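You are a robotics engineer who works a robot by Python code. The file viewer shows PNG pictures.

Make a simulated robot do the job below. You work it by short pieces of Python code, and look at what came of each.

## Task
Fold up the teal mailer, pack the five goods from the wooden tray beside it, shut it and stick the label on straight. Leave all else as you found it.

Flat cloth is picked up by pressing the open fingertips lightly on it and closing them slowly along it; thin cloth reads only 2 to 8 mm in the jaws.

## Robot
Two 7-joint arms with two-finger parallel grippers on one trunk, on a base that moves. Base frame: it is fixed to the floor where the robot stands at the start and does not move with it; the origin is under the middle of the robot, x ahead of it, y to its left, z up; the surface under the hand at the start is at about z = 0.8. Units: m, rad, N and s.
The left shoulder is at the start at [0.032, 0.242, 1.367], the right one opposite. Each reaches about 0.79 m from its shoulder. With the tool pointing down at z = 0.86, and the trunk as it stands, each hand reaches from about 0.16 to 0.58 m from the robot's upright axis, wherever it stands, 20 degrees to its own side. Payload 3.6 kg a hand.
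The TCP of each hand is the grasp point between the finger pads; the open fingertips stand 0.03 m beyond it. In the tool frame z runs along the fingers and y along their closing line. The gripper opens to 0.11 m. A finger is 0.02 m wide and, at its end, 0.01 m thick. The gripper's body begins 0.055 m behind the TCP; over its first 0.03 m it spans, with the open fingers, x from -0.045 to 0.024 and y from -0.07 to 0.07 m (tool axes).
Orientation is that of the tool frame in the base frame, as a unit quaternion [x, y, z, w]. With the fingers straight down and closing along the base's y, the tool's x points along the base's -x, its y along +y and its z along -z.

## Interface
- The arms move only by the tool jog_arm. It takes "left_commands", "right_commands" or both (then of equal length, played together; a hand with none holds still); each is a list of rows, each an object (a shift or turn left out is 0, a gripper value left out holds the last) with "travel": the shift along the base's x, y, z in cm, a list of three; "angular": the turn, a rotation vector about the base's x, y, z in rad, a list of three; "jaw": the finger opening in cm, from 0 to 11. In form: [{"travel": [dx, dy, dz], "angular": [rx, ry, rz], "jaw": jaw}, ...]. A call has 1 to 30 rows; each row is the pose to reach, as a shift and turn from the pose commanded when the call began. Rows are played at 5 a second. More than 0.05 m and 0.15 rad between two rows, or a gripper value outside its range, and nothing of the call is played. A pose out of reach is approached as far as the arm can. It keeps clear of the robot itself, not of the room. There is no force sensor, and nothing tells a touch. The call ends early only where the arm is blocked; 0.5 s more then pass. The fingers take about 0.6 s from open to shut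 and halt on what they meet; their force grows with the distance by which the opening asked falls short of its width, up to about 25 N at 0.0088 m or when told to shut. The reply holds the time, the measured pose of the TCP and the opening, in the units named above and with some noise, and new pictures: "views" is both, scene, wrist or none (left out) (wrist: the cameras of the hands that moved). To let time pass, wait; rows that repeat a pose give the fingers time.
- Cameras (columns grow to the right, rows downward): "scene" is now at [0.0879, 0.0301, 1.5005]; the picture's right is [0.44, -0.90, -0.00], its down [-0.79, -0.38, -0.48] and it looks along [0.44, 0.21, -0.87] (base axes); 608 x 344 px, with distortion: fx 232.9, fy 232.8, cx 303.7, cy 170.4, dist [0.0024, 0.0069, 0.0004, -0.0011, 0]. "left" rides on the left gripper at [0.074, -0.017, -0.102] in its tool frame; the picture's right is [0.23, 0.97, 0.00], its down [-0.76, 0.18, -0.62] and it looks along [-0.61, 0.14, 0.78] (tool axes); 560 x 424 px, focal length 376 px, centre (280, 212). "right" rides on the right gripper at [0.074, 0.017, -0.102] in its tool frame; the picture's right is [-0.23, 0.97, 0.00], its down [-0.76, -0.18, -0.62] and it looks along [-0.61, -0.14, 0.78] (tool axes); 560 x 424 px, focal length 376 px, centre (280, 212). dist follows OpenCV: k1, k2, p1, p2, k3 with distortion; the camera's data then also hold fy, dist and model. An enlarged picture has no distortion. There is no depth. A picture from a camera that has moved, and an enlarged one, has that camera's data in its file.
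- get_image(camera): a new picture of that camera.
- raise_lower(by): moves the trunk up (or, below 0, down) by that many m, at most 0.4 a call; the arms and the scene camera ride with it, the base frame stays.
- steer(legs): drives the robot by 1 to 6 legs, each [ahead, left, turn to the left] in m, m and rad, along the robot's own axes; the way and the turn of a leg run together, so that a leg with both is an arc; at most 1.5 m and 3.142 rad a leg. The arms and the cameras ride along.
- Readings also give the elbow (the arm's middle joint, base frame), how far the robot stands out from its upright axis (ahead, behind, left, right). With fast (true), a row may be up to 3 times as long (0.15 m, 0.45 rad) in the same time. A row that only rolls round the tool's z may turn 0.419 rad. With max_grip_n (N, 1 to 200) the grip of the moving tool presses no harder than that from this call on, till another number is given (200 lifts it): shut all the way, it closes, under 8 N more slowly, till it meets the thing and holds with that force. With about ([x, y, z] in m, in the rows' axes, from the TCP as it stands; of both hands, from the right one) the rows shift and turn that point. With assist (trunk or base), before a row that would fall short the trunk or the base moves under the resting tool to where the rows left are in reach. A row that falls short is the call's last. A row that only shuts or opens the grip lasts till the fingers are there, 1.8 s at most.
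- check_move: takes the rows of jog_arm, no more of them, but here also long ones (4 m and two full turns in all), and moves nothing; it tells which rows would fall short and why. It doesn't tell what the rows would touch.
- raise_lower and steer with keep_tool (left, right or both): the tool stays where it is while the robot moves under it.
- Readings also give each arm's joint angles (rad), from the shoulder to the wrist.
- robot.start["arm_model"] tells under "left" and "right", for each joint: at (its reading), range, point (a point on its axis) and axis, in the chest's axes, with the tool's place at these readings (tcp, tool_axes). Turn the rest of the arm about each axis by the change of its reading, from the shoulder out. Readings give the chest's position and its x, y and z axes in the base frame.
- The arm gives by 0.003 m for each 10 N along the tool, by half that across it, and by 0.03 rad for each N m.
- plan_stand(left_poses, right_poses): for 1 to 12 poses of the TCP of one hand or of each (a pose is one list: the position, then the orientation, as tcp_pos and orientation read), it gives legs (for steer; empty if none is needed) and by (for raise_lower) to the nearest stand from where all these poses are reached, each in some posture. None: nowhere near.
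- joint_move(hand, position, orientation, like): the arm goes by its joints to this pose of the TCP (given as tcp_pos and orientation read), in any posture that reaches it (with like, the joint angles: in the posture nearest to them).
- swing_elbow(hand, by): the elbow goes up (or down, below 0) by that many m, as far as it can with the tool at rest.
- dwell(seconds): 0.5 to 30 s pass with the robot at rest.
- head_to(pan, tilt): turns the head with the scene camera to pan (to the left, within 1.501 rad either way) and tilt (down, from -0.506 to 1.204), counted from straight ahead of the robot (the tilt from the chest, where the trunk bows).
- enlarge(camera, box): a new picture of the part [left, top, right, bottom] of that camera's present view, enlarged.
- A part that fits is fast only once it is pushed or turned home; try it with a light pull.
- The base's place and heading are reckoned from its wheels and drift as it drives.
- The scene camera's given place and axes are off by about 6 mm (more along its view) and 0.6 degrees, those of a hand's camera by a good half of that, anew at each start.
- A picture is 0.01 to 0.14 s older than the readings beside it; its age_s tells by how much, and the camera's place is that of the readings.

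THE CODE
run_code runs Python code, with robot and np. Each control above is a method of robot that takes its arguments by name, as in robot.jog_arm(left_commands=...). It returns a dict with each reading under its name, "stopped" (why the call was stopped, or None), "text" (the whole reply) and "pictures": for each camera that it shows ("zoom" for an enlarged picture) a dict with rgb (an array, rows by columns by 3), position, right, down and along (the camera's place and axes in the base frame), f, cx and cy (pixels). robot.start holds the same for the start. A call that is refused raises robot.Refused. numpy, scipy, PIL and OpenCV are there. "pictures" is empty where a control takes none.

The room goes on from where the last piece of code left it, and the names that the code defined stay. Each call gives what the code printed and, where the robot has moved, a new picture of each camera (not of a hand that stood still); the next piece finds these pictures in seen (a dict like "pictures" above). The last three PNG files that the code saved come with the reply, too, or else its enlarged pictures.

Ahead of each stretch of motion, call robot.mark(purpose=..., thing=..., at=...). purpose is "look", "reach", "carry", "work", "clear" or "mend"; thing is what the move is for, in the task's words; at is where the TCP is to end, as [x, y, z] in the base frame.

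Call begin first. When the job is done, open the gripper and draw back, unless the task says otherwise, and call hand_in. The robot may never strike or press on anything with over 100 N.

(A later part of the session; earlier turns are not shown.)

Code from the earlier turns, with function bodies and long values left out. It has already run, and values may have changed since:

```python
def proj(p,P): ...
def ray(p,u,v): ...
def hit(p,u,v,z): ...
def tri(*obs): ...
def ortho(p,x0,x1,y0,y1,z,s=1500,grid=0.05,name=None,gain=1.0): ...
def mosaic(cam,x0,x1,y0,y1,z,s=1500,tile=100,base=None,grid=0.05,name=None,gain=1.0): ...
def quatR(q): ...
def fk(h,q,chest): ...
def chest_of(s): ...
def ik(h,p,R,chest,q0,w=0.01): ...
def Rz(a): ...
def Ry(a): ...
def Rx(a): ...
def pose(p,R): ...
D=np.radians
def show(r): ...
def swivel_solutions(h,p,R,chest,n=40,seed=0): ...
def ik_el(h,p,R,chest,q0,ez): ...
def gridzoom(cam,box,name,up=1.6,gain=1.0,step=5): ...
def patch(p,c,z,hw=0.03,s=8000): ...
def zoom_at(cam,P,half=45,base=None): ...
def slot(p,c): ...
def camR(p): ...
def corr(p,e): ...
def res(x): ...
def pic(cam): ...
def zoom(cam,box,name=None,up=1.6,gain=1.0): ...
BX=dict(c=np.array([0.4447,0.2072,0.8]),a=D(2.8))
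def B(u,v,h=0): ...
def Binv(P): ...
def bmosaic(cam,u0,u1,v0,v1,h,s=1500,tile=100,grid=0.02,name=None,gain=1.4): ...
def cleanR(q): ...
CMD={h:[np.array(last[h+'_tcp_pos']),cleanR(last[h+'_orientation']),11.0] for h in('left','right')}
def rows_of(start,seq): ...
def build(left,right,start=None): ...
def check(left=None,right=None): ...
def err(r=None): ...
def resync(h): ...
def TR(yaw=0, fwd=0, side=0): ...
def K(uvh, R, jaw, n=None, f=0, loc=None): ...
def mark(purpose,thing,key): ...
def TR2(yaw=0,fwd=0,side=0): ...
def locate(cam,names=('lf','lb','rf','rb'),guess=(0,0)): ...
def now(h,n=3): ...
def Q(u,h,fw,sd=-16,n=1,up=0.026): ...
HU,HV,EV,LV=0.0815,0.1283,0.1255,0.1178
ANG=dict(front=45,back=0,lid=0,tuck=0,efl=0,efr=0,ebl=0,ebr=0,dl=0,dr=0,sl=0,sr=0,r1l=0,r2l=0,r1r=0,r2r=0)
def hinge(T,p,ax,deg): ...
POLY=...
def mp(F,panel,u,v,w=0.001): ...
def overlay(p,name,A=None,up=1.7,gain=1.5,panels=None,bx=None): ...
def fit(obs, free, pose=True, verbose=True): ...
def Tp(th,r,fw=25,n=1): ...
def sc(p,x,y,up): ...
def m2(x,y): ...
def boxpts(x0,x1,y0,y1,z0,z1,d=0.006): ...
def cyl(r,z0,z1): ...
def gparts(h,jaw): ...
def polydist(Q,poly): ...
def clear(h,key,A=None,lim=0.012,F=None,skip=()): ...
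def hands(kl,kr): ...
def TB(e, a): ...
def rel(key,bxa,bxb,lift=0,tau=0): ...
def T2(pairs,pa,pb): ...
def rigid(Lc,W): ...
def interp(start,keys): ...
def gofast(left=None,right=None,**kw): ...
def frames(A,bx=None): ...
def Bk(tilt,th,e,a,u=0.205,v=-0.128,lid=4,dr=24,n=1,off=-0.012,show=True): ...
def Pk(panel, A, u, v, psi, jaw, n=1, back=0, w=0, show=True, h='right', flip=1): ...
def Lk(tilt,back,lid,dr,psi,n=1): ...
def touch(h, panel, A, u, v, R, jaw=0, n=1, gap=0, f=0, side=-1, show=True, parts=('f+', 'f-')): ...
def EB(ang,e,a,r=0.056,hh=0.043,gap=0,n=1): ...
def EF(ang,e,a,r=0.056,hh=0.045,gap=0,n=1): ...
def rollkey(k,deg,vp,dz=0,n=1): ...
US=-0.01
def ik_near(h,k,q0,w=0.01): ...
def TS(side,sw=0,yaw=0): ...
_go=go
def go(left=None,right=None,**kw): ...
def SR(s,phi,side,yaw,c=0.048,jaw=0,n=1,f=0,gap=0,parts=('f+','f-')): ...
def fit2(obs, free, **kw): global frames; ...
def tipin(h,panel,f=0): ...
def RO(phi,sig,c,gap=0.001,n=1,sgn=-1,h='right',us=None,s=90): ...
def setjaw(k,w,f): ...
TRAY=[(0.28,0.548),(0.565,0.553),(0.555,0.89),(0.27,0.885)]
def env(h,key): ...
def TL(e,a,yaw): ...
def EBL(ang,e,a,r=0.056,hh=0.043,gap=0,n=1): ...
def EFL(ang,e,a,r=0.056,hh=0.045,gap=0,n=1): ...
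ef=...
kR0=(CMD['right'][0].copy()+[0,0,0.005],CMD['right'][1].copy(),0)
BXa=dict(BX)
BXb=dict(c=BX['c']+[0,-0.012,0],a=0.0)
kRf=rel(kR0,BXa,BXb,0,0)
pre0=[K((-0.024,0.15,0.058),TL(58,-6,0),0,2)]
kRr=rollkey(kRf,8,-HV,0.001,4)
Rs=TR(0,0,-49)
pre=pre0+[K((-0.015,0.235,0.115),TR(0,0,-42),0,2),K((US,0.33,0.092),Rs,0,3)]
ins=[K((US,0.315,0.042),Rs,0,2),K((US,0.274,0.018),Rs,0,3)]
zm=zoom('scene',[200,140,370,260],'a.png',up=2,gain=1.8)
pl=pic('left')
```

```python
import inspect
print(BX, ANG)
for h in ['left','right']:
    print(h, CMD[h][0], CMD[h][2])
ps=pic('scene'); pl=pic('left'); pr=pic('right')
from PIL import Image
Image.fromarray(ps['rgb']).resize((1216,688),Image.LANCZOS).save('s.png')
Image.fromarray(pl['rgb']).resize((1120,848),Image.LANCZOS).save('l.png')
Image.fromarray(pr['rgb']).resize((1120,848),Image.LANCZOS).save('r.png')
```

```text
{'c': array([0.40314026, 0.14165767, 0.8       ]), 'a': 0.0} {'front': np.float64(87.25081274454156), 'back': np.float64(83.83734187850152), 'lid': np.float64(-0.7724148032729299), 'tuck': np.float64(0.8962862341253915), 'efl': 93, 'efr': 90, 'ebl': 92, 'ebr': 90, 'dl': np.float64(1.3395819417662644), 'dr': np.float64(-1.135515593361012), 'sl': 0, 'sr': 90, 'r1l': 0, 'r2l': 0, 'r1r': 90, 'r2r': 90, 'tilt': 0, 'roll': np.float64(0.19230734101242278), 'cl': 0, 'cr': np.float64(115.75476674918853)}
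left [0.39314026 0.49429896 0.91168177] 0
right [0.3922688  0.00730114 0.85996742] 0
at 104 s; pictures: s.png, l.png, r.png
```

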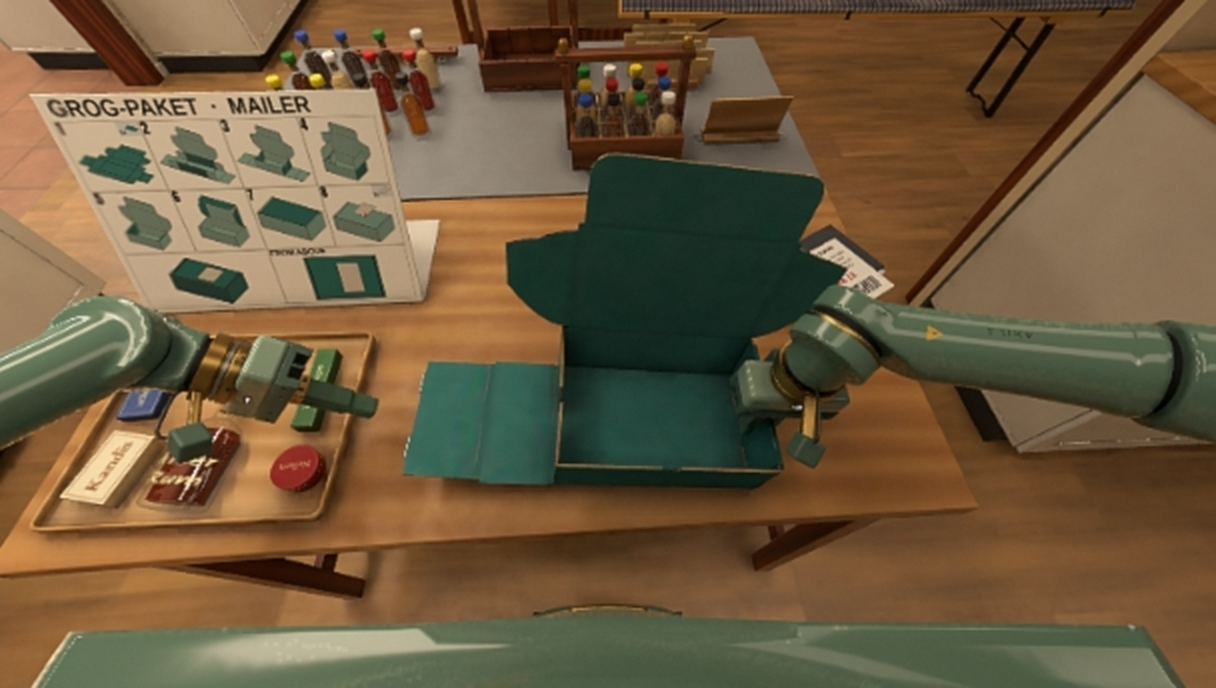

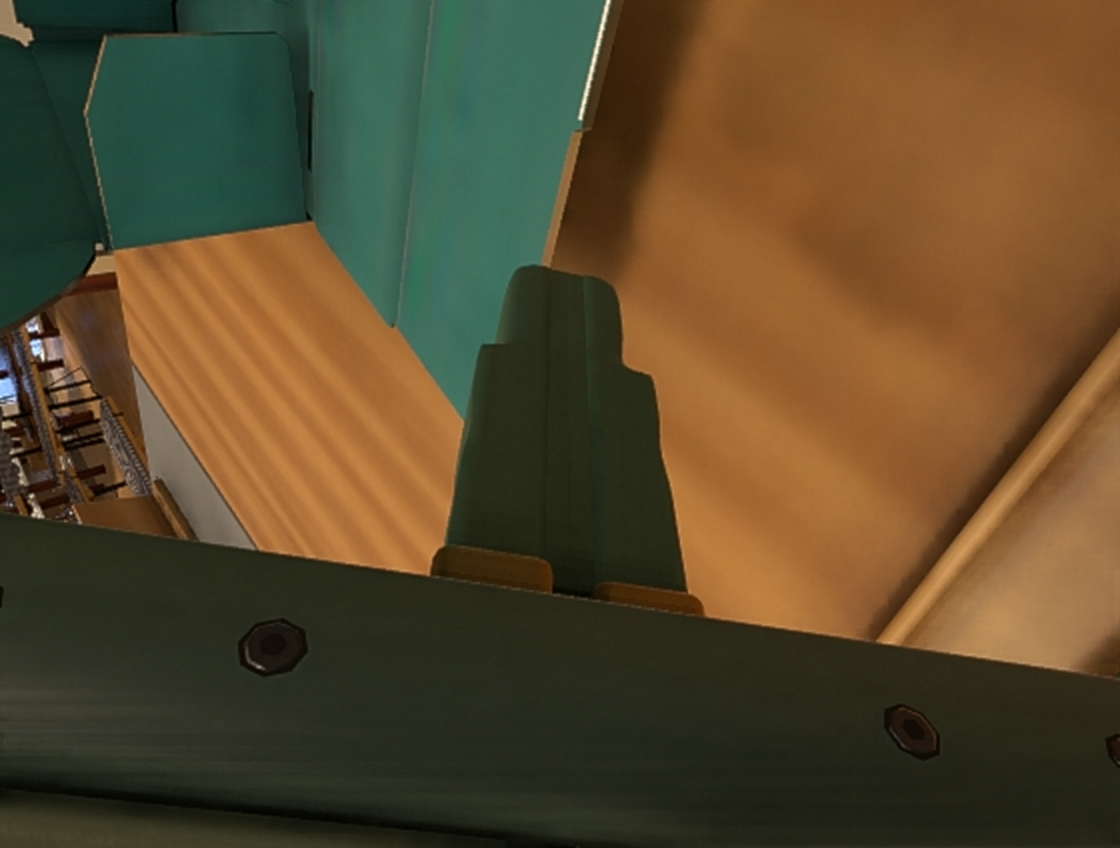

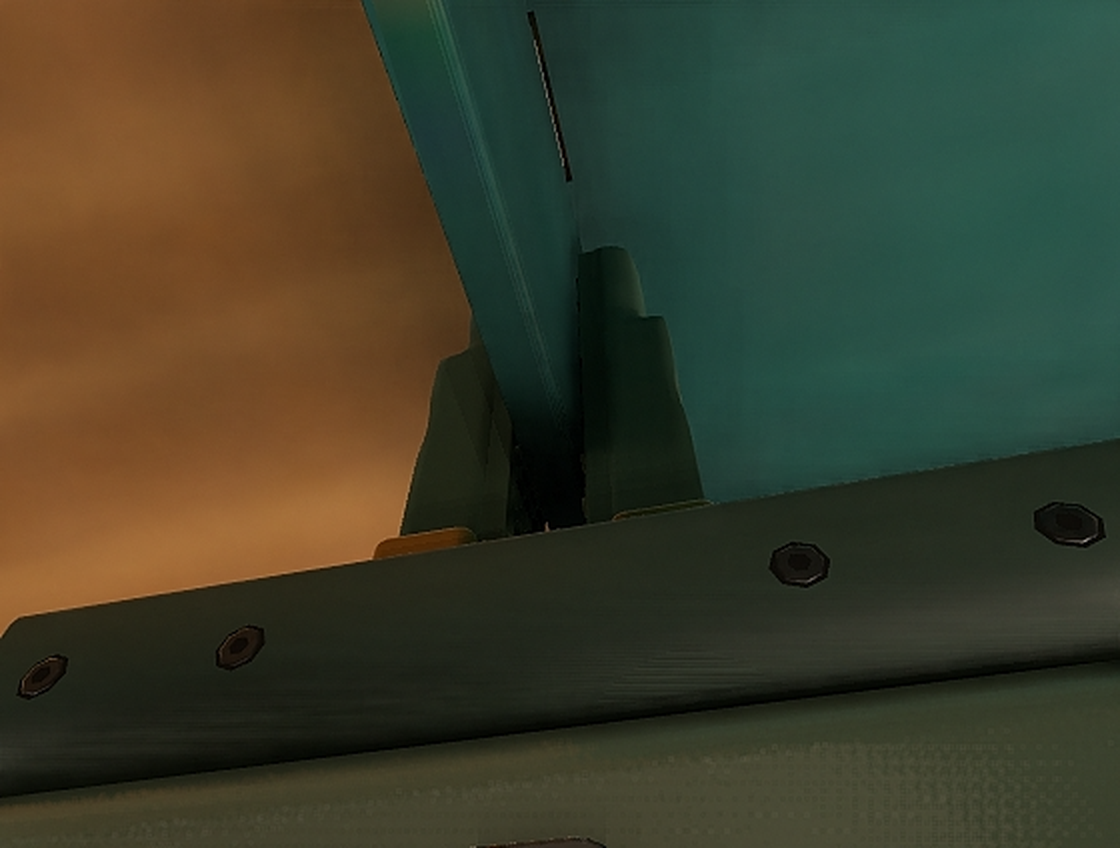

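```python
BX0=dict(BX);ANG0=dict(ANG)
print(zm.get('up'))
obs=[(zm,127,557,'r2l',-0.076,0.3),(zm,199,235,'r2l',0.076,0.3),(zm,393,234,'sl',0.083,0.212),(zm,346,582,'sl',-0.083,0.212),(zm,571,531,'front',-0.1647,EV),(zm,930,541,'front',-0.1647,-0.011)]
ANG['roll']=8
fit(obs,['roll','sl'])
F=frames(ANG)
print(POLY['r2l'],POLY['r1l'],POLY['sl'])
for u in(-0.076,US,0.076):print(mp(F,'r2l',u,0.3,0).round(4))
overlay(pl,'l.png',up=2);overlay(ps,'s.png',up=2.4)
print(TRAY)
```

```text
2
c [0.4015 0.1416 0.8   ] a 0.14 {'roll': 7.7, 'sl': 0.3} res mm [1.1 0.4 0.9 0.6 1.2 0.4]
[(-0.079, 0.219), (-0.076, 0.3), (-0.059, 0.3), (-0.057, 0.303), (-0.03, 0.303), (-0.028, 0.3), (0.028, 0.3), (0.03, 0.303), (0.057, 0.303), (0.059, 0.3), (0.076, 0.3), (0.079, 0.219)] [(-0.079, 0.212), (-0.079, 0.219), (0.079, 0.219), (0.079, 0.212)] [(-0.083, 0.1283), (-0.083, 0.212), (0.083, 0.212), (0.083, 0.1283)]
[0.3247 0.4373 0.8597]
[0.3907 0.4375 0.8597]
[0.4767 0.4377 0.8597]
[(0.28, 0.548), (0.565, 0.553), (0.555, 0.89), (0.27, 0.885)]
at 104 s; pictures: l.png, s.png
```

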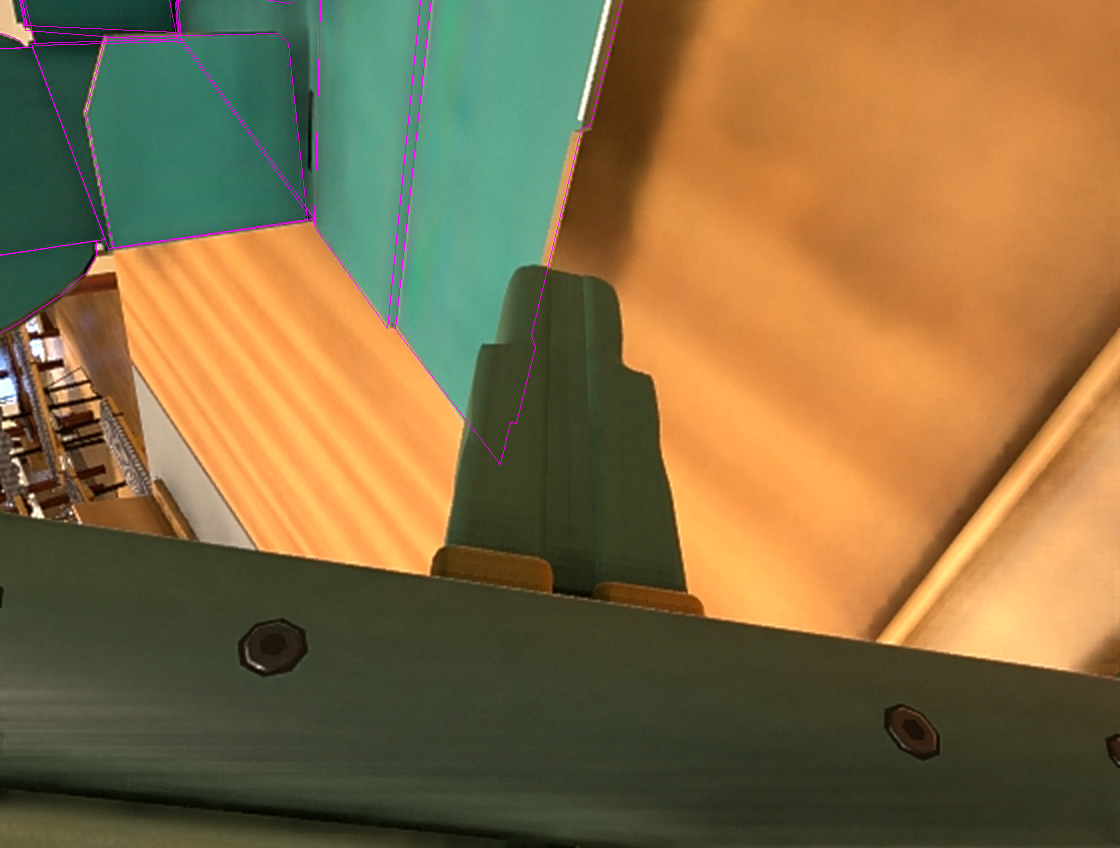

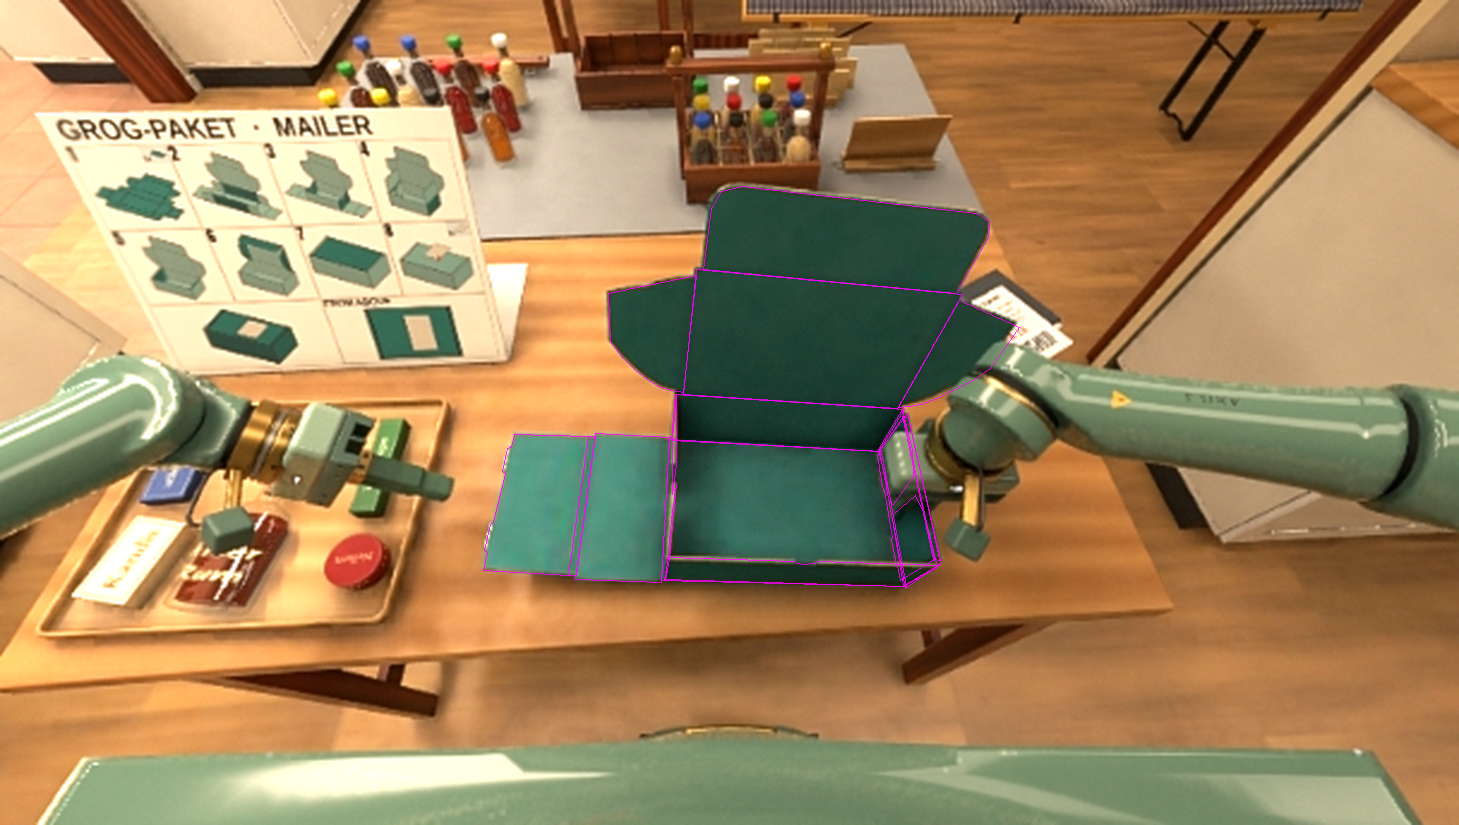

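```python
roll_now=ANG['roll'];ANG['roll']=0;ANG['sl']=0
def SL(s,cu,c,side,n=1,gap=0.0,us=None):
    return touch('left','r2l',dict(sl=s,r1l=cu/2,r2l=cu/2),US if us is None else us,0.219+c,TR(0,0,-side),0,n,gap=gap)
seqL=[SL(10,10,.056,48),SL(16,15,.05,48),SL(25,25,.042,47),SL(34,31,.038,45),SL(46,33,.036,42),SL(58,34,.036,38),SL(70,35,.036,34),SL(80,36,.037,30),SL(89,40,.039,25)]
for k in seqL:print(env('left',k),hands(k,kRf))
ins=[K((US,0.317,0.045),Rs,0,2),(seqL[0][0]+[0,0,-0.003],seqL[0][1],0,3)]
for k in ins:print(env('left',k),clear('left',k,dict(roll=roll_now)))
print(kRf,kRr)
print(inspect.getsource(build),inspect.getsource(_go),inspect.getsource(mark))
```

```text
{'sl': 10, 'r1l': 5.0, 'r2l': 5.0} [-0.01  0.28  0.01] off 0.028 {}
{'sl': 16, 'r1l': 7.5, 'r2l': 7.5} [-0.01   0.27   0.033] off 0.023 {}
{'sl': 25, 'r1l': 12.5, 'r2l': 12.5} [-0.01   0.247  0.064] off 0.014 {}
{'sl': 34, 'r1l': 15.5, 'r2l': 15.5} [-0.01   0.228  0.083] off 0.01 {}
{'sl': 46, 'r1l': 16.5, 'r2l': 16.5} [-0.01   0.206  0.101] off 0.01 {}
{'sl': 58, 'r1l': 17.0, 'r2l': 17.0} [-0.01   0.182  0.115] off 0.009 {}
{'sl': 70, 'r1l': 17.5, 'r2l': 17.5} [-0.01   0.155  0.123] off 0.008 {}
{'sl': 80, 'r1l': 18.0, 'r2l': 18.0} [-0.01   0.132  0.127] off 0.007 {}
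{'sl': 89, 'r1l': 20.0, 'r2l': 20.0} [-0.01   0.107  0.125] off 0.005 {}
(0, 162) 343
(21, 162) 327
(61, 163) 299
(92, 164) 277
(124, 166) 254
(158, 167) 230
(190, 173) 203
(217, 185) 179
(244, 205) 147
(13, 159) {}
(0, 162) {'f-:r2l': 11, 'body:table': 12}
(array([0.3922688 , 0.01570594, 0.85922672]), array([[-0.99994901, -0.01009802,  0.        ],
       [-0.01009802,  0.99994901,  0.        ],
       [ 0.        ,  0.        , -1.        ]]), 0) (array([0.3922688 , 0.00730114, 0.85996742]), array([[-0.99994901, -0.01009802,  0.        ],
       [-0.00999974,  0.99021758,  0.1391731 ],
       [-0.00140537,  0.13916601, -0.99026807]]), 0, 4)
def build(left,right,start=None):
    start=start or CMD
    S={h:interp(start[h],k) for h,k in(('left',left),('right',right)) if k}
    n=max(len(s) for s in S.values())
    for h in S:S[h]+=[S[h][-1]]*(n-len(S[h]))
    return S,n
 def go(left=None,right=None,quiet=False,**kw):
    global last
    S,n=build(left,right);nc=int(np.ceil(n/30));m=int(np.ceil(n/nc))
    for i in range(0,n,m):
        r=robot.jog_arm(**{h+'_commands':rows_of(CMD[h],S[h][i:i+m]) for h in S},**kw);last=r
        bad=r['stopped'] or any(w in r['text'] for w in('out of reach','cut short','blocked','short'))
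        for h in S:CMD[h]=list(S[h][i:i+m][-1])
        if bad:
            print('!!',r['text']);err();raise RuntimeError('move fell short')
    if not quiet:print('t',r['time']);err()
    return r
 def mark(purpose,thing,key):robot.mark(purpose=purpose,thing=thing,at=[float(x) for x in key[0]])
at 104 s; pictures: none, as the robot has not moved
```

```python
ins=[K((US,0.318,0.048),Rs,0,2),K((US,0.279,0.023),TR(0,0,-48),0,3)]
for k in ins:print(env('left',k),clear('left',k,dict(roll=roll_now)))
kRp=(kRf[0]+[0,0,-0.005],kRf[1],0,1)
mark('reach','teal mailer left side flap',ins[-1])
go(left=ins,quiet=True)
mark('work','teal mailer left side wall',seqL[3])
go(left=[(ins[-1][0],ins[-1][1],0,1),(seqL[1][0],seqL[1][1],0,3),(seqL[2][0],seqL[2][1],0,2),(seqL[3][0],seqL[3][1],0,2)],right=[(kRf[0],kRf[1],0,3),kRp])
zm=zoom('scene',[170,60,440,260],'s.png',up=2);zm['up']=2
pl=pic('left');overlay(pl,'l.png',A=dict(ANG,sl=34,r1l=15.5,r2l=15.5),up=2)
```

```text
(16, 159) {}
(7, 162) {'f-:r2l': 0}
t 108.1
left uvh [-0.0103  0.2502  0.1029] err mm [-0.3  1.2 -1.5] deg [ 0.1 -0.1  0.3] w 0.0002 q [ 0.45  1.03 -0.84  1.94  1.94 -1.1   0.76] el [0.17 0.7  1.1 ]
right uvh [-0.012  -0.1249  0.0591] err mm [-2.5  0.9  4.9] deg [-0.1 -0.1 -0.5] w 0.0089 q [ 1.15  0.78 -1.68  1.98 -2.57  1.55 -2.31] el [ 0.29 -0.24  1.14]
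at 108 s; pictures: scene, right, left, s.png, l.png
```

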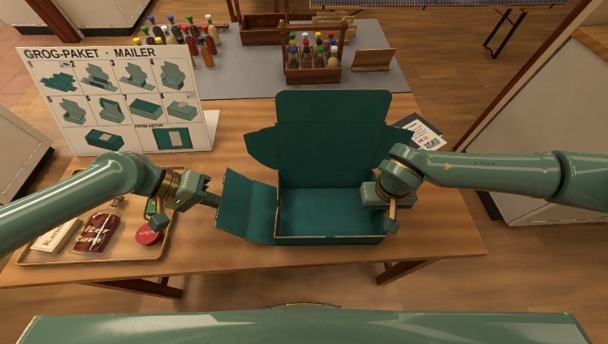

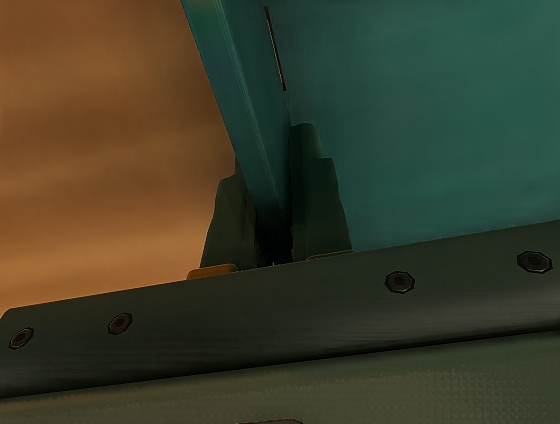

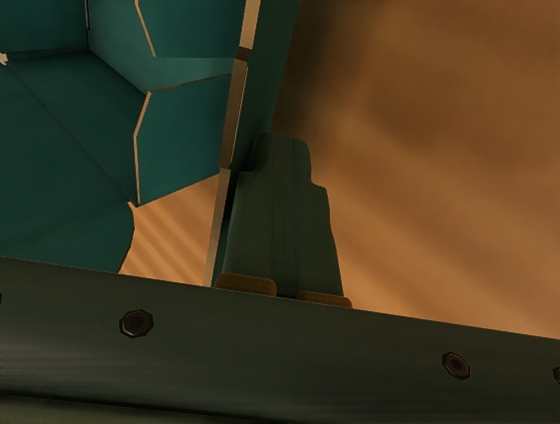

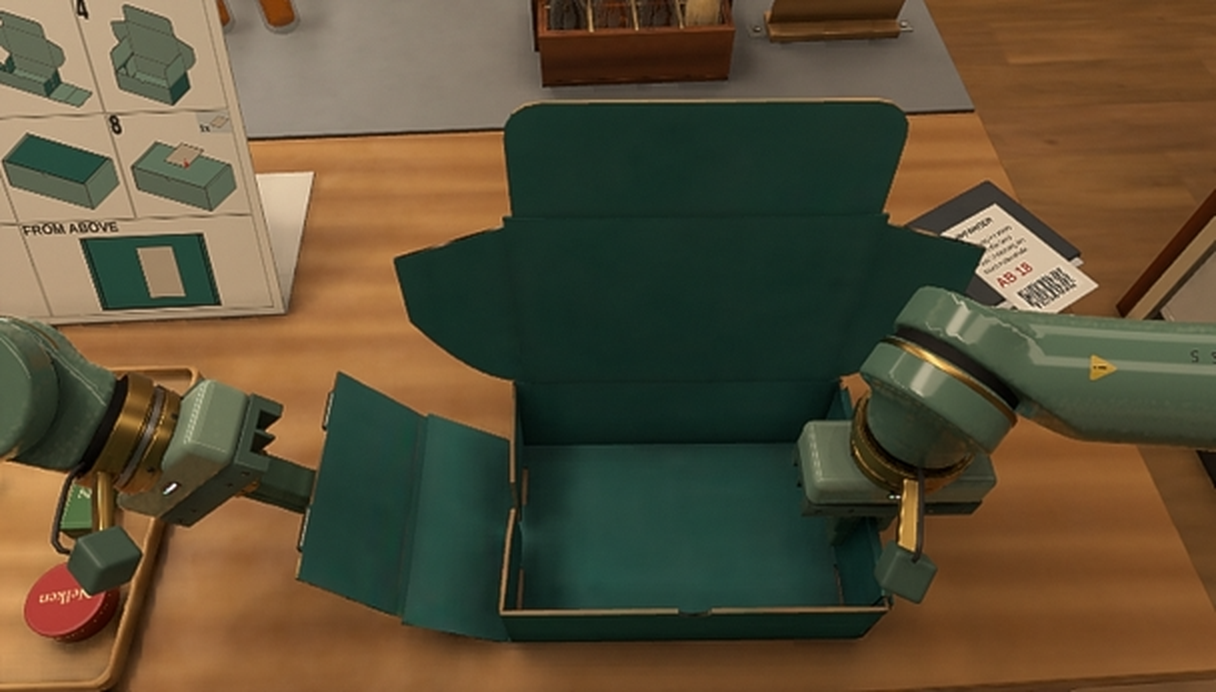

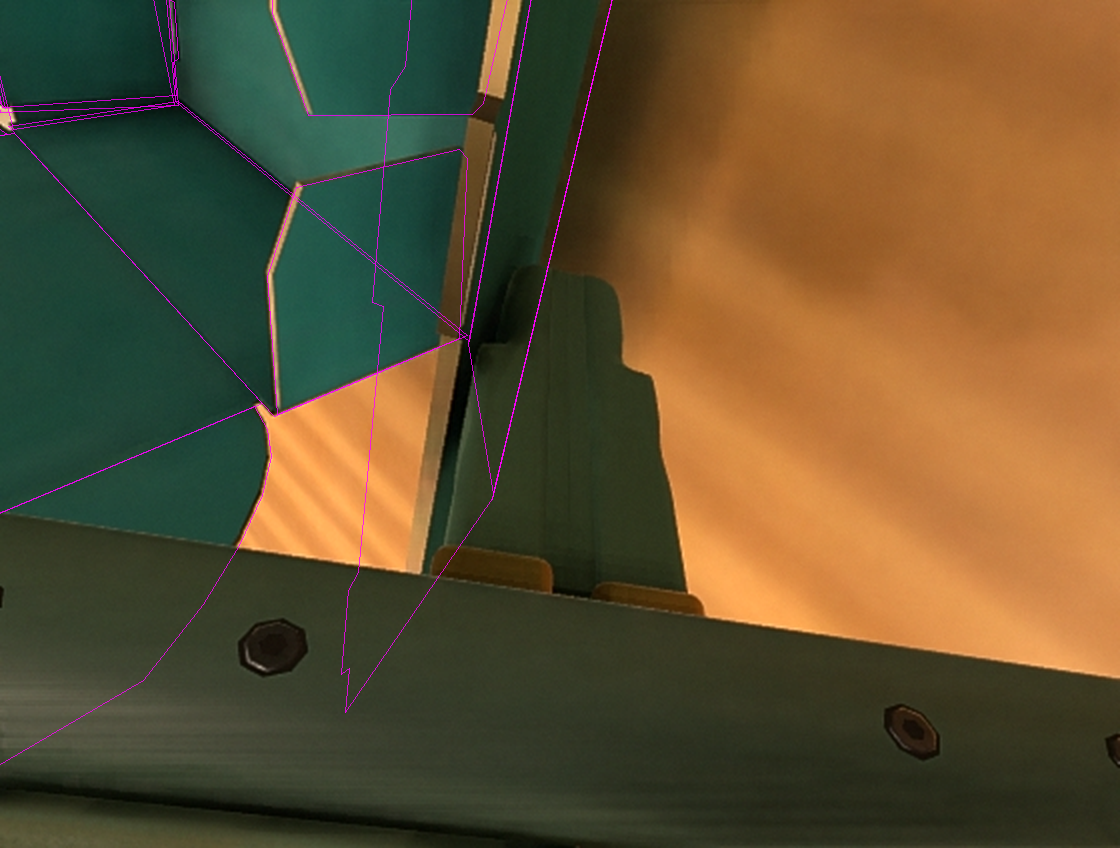

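```python
ANG.update(sl=34,r1l=12,r2l=12,cl=24)
obs=[(zm,296,579,'r2l',-0.076,0.3),(zm,339,372,'r2l',0.076,0.3),(zm,429,415,'sl',0.083,0.212),(zm,404,622,'sl',-0.083,0.212),(zm,501,612,'front',-0.1647,EV),(zm,709,612,'front',-0.1647,-0.011),(zm,511,641,'sl',-0.083,0.1283),(pl,275,414,'back',0.164,EV)]
fit2(obs,['sl','cl','roll'])
overlay(pl,'l.png',up=2)
F=frames(ANG);T=F['r2l'];tip=CMD['left'][0]+CMD['left'][1]@[0,0,.03];print(T[:3,:3].T@(tip-T[:3,3]))
```

```text
c [0.4004 0.1394 0.8   ] a -0.36 {'sl': 36.1, 'cl': 19.6, 'roll': -0.7} res mm [0.2 0.2 1.1 1.7 1.4 2.4 1.7 1.1]
[-0.01090797  0.2588003  -0.00665884]
at 108 s; pictures: l.png
```

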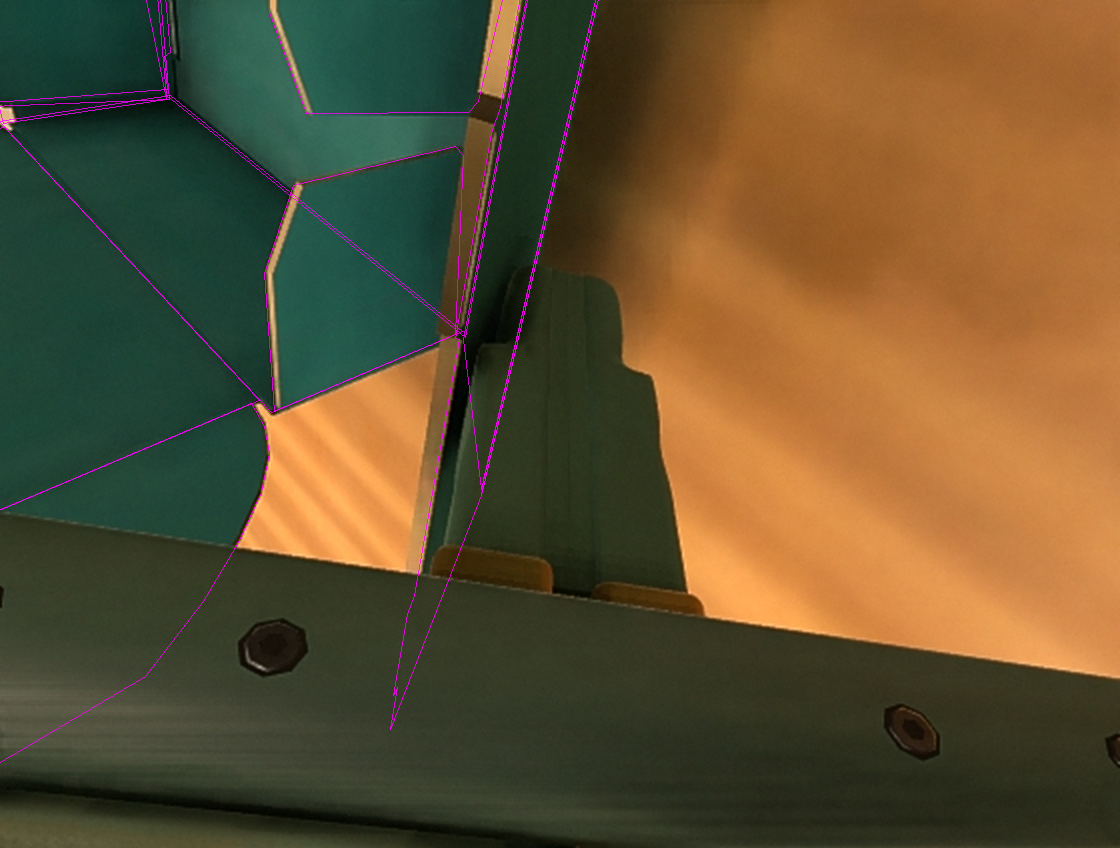

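```python
ANG['roll']=0;BX['c']=np.array([0.4008,0.1404,0.8]);BX['a']=D(-0.2)
seqL=[SL(47,23,.039,42,1),SL(59,26,.038,38,1),SL(71,29,.038,34,1),SL(81,32,.038,30,1),SL(89,38,.039,25,2)]
mark('work','teal mailer left side wall',seqL[-1])
go(left=seqL)
zm=zoom('scene',[200,100,420,260],'s.png',up=2);zm['up']=2
ANG.update(sl=89,r1l=19,r2l=19)
pl=pic('left');overlay(pl,'l.png',up=2)
```

```text
{'sl': 47, 'r1l': 11.5, 'r2l': 11.5} [-0.01   0.212  0.101] off 0.01 {}
{'sl': 59, 'r1l': 13.0, 'r2l': 13.0} [-0.01   0.186  0.116] off 0.009 {}
{'sl': 71, 'r1l': 14.5, 'r2l': 14.5} [-0.01   0.158  0.126] off 0.008 {}
{'sl': 81, 'r1l': 16.0, 'r2l': 16.0} [-0.01   0.132  0.128] off 0.007 {}
{'sl': 89, 'r1l': 19.0, 'r2l': 19.0} [-0.01   0.109  0.126] off 0.006 {}
t 109.7
left uvh [-0.0088  0.1205  0.1526] err mm [ 1.2 -0.9 -0.5] deg [ 0.2 -0.3  0.3] w 0.0002 q [ 0.9   0.65 -1.17  2.09  1.6  -1.6   1.74] el [0.28 0.61 1.09]
right uvh [-0.0106 -0.1242  0.059 ] err mm [-2.5  0.5  4.8] deg [ 0.1  0.  -0.5] w 0.0089 q [ 1.14  0.78 -1.68  1.98 -2.56  1.55 -2.31] el [ 0.29 -0.24  1.14]
at 110 s; pictures: scene, left, s.png, l.png
```

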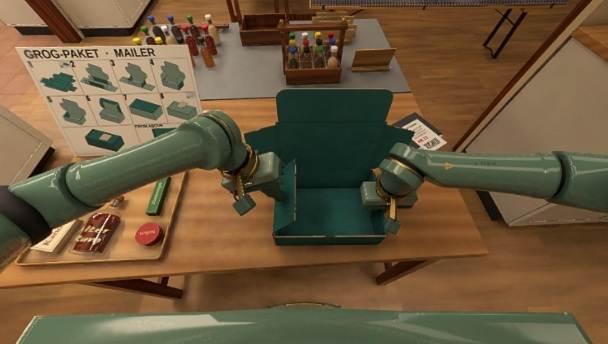

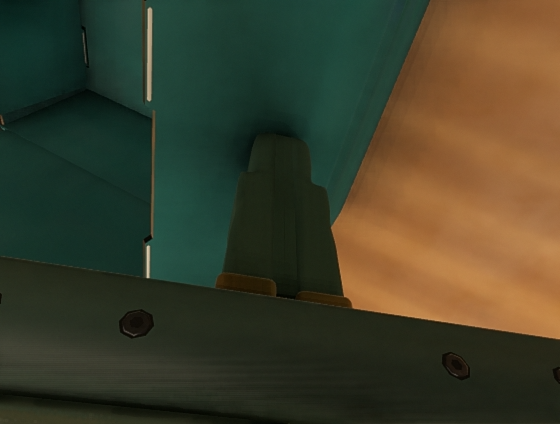

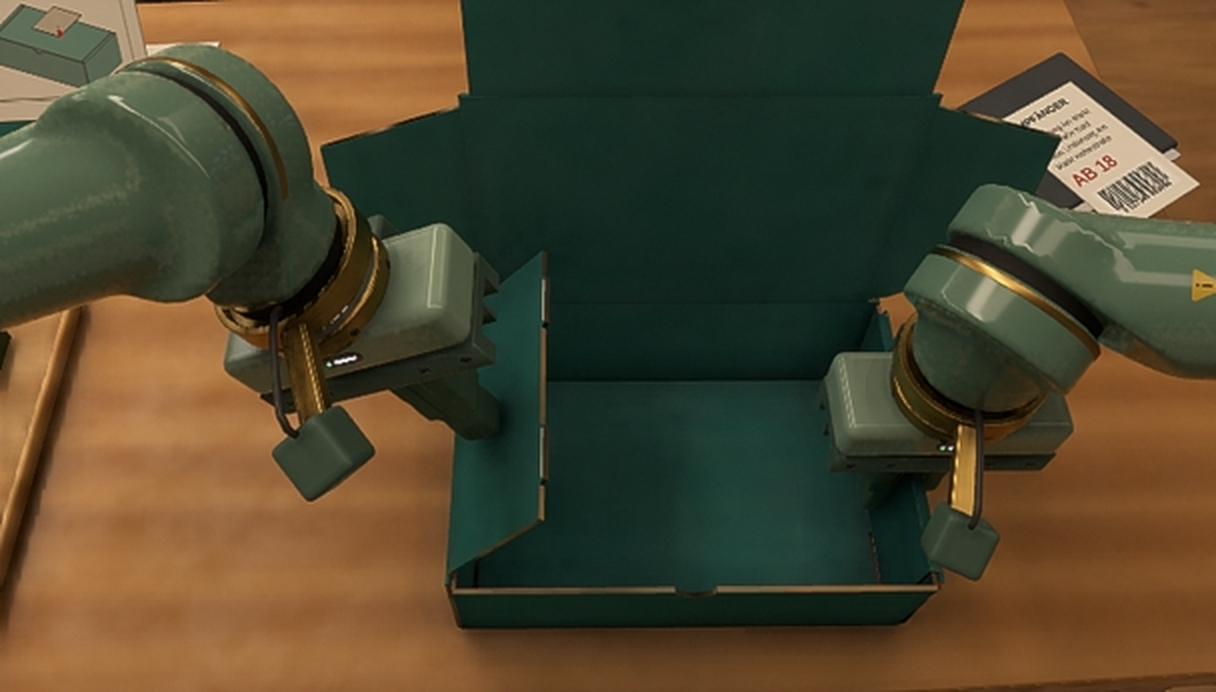

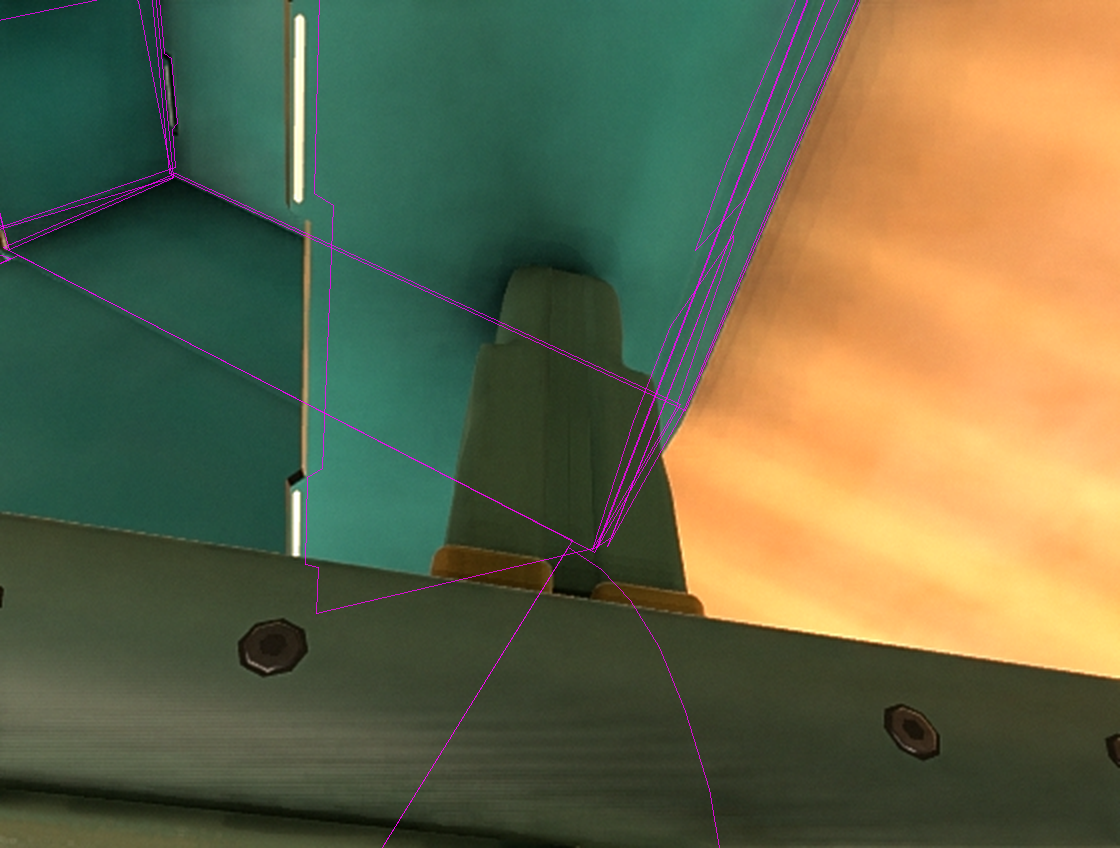

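```python
ANG.update(sl=90)
def ROL(phi,sig,c,w=None,n=1,**k):
    kk=RO(phi,sig,c,sgn=1,h='left',n=n,**k)
    return kk if w is None else setjaw(kk,w,-1)
ro=[ROL(46,25,.035,2.0),ROL(56,25,.034,3.8),ROL(70,25,.034,4.55),ROL(86,25,.034),ROL(103,23,.035),ROL(120,20,.0395)]
for k in ro:print(k[2],hands(k,CMD['right']),Binv(k[0]+k[1]@[0,k[2]/200,.03]).round(3))
ro2=[ROL(136,15,.045),ROL(150,10,.049),ROL(163,5,.051),ROL(173,2,.051),ROL(180,0,.051)]
for k in ro2:print(k[2],hands(k,CMD['right']))
```

```text
46 in [-0.01   0.103  0.118] out [-0.01   0.13   0.106] w 0.0301 {'f-:r2l': 0}
56 in [-0.01   0.098  0.112] out [-0.01   0.13   0.097] w 0.0356 {'f-:r2l': 0}
70 in [-0.01   0.093  0.103] out [-0.01   0.13   0.085] w 0.0416 {'f+:sl': 1, 'f+:r1l': 1, 'f-:r2l': 0}
86 in [-0.01   0.09   0.093] out [-0.01   0.13   0.074] w 0.0449 {'f+:sl': 1, 'f-:r2l': 0}
103 in [-0.01   0.088  0.082] out [-0.01   0.13   0.064] w 0.0455 {'f+:sl': 1, 'f-:r2l': 0}
120 in [-0.01   0.088  0.069] out [-0.01   0.13   0.054] w 0.0456 {'f+:sl': 1, 'f-:r2l': 0}
2.0 148 [-0.01   0.121  0.11 ]
3.8 144 [-0.01   0.133  0.096]
4.55 138 [-0.01   0.134  0.084]
4.4931104353272815 136 [-0.01   0.13   0.074]
4.552519224925429 133 [-0.01   0.13   0.064]
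4.562149401590713 127 [-0.01   0.13   0.054]
136 in [-0.01   0.09   0.056] out [-0.01   0.13   0.045] w 0.042 {'f+:sl': 1, 'f-:r2l': 0}
150 in [-0.01   0.096  0.045] out [-0.01   0.13   0.039] w 0.0348 {'f+:sl': 1, 'f-:r2l': 0}
163 in [-0.01   0.106  0.037] out [-0.01   0.13   0.035] w 0.025 {'f+:sl': 1, 'f-:r2l': 0}
173 in [-0.01   0.114  0.035] out [-0.01   0.13   0.034] w 0.0163 {'f+:sl': 1, 'f+:r1l': 3, 'f-:r2l': 0}
180 in [-0.01   0.12   0.034] out [-0.01   0.13   0.034] w 0.0101 {'f+:sl': 1, 'f+:r1l': 1, 'f-:efl': 0, 'f-:r1l': 0, 'f-:r2l': 0}
4.200038175687008 119
3.475552064158422 114
2.498544992061753 110
1.6304758672700574 110
1.010000000000004 110
at 110 s; pictures: none, as the robot has not moved
```

```python
mark('work','teal mailer left side wall',ro2[0])
go(left=ro+ro2[:1])
zm=zoom('scene',[240,150,400,260],'s.png',up=2,gain=1.6);zm['up']=2
ANG.update(sl=90,r1l=68,r2l=68)
pl=pic('left');overlay(pl,'l.png',up=2,gain=2)
```

```text
t 111.7
left uvh [-0.0085  0.1186  0.0797] err mm [1.5 0.7 0.5] deg [-0.2 -0.1  0.4] w 0.0427 q [ 0.83  0.54 -1.26  1.93  1.45 -1.67  1.76] el [0.28 0.58 1.06]
right uvh [-0.0106 -0.1237  0.059 ] err mm [-2.5  1.   4.8] deg [-0.1 -0.1 -0.6] w 0.0089 q [ 1.15  0.78 -1.68  1.98 -2.57  1.55 -2.31] el [ 0.29 -0.24  1.14]
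at 112 s; pictures: scene, left, s.png, l.png
```

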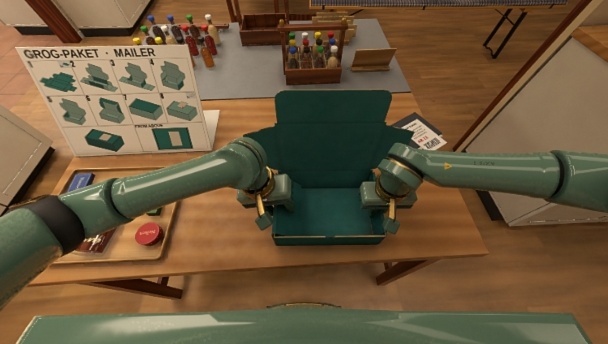

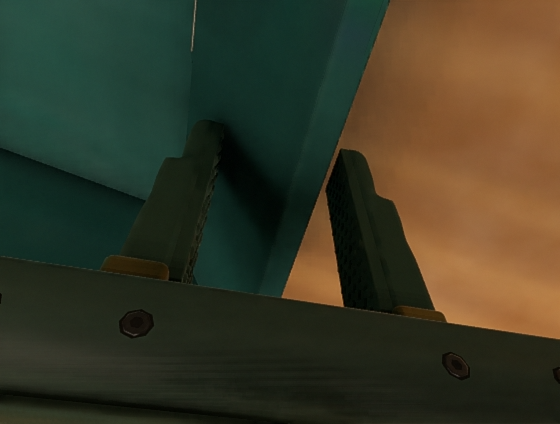

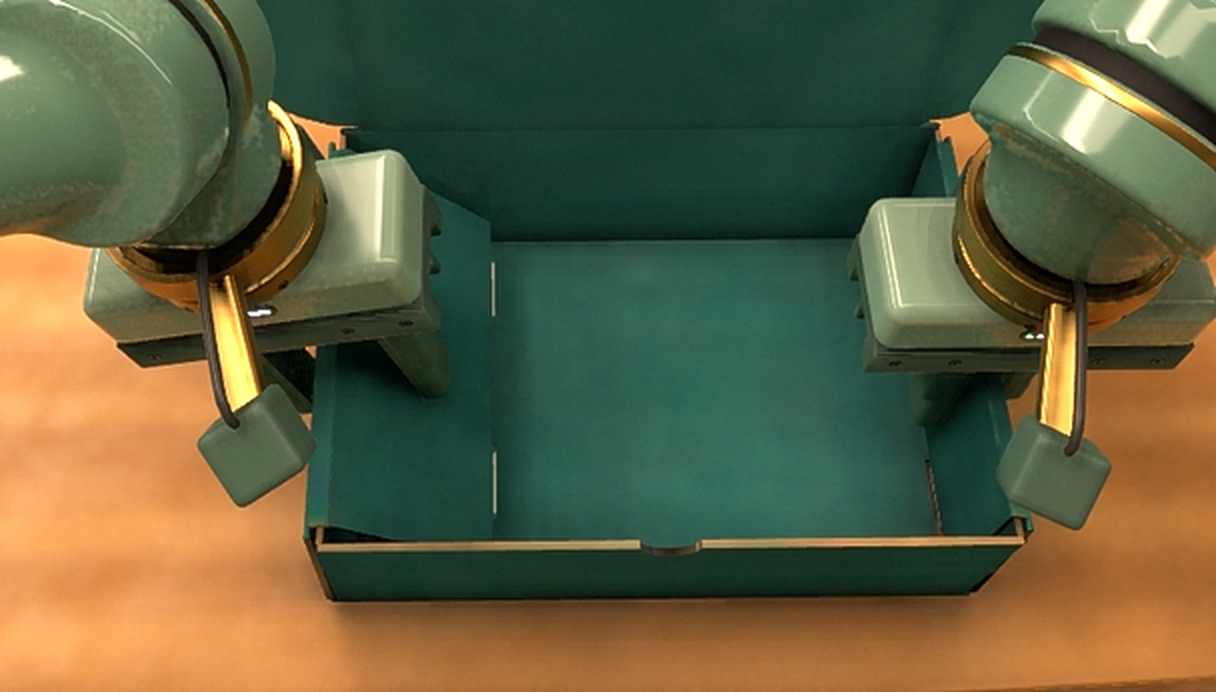

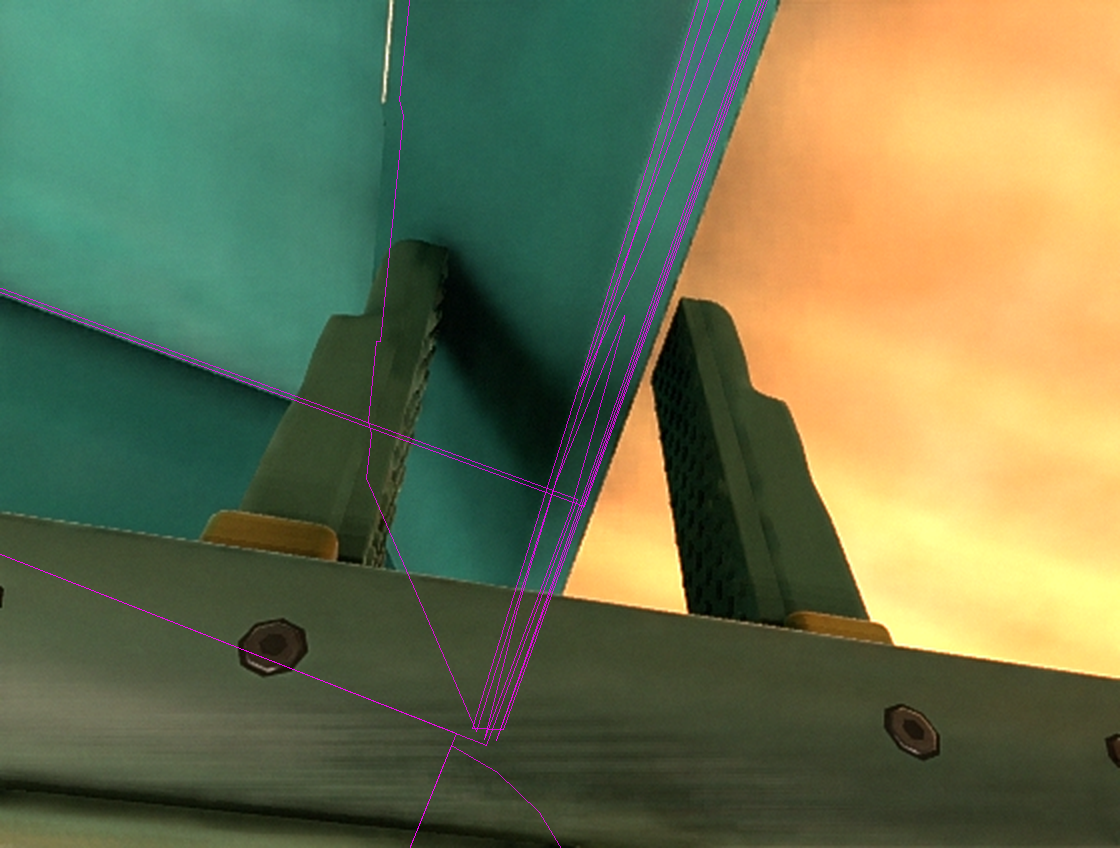

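```python
ro2=[ROL(150,10,.047),ROL(163,5,.0465),ROL(173,2,.0455),ROL(180,0,.0445)]
kq=setjaw(ro2[-1],0.6,-1);kq=(ro2[-1][0],ro2[-1][1],0.0,1)
mark('work','teal mailer left side wall',kq)
go(left=ro2+[kq])
zm=zoom('scene',[240,150,400,260],'s.png',up=2,gain=1.6);zm['up']=2
ANG.update(sl=90,r1l=90,r2l=90)
pl=pic('left');zl=zoom('left',[160,0,400,200],'l.png',up=1.6,gain=2.2)
```

```text
150 in [-0.01   0.097  0.046] out [-0.01  0.13  0.04] w 0.0337 {'f+:sl': 1, 'f-:r2l': 0}
163 in [-0.01   0.107  0.042] out [-0.01   0.13   0.039] w 0.0237 {'f+:sl': 1, 'f-:r2l': 0}
173 in [-0.01   0.115  0.04 ] out [-0.01  0.13  0.04] w 0.0156 {'f+:sl': 1, 'f+:r1l': 3, 'f-:r1l': 4, 'f-:r2l': 0}
180 in [-0.01  0.12  0.04] out [-0.01  0.13  0.04] w 0.0101 {'f+:sl': 1, 'f+:r1l': 1, 'f-:efl': 0, 'f-:r1l': 1, 'f-:r2l': 0}
t 113.3
left uvh [-0.009   0.1219  0.0723] err mm [ 1.  -3.5  2.1] deg [-1.1 -0.5  0.2] w 0.0166 q [ 0.94  0.43 -1.4   1.86  1.53 -1.93  1.99] el [0.31 0.54 1.07]
right uvh [-0.0106 -0.1239  0.0589] err mm [-2.5  0.8  4.7] deg [-0.1 -0.1 -0.6] w 0.0089 q [ 1.15  0.78 -1.68  1.98 -2.57  1.56 -2.31] el [ 0.29 -0.24  1.14]
at 113 s; pictures: scene, left, s.png, l.png
```

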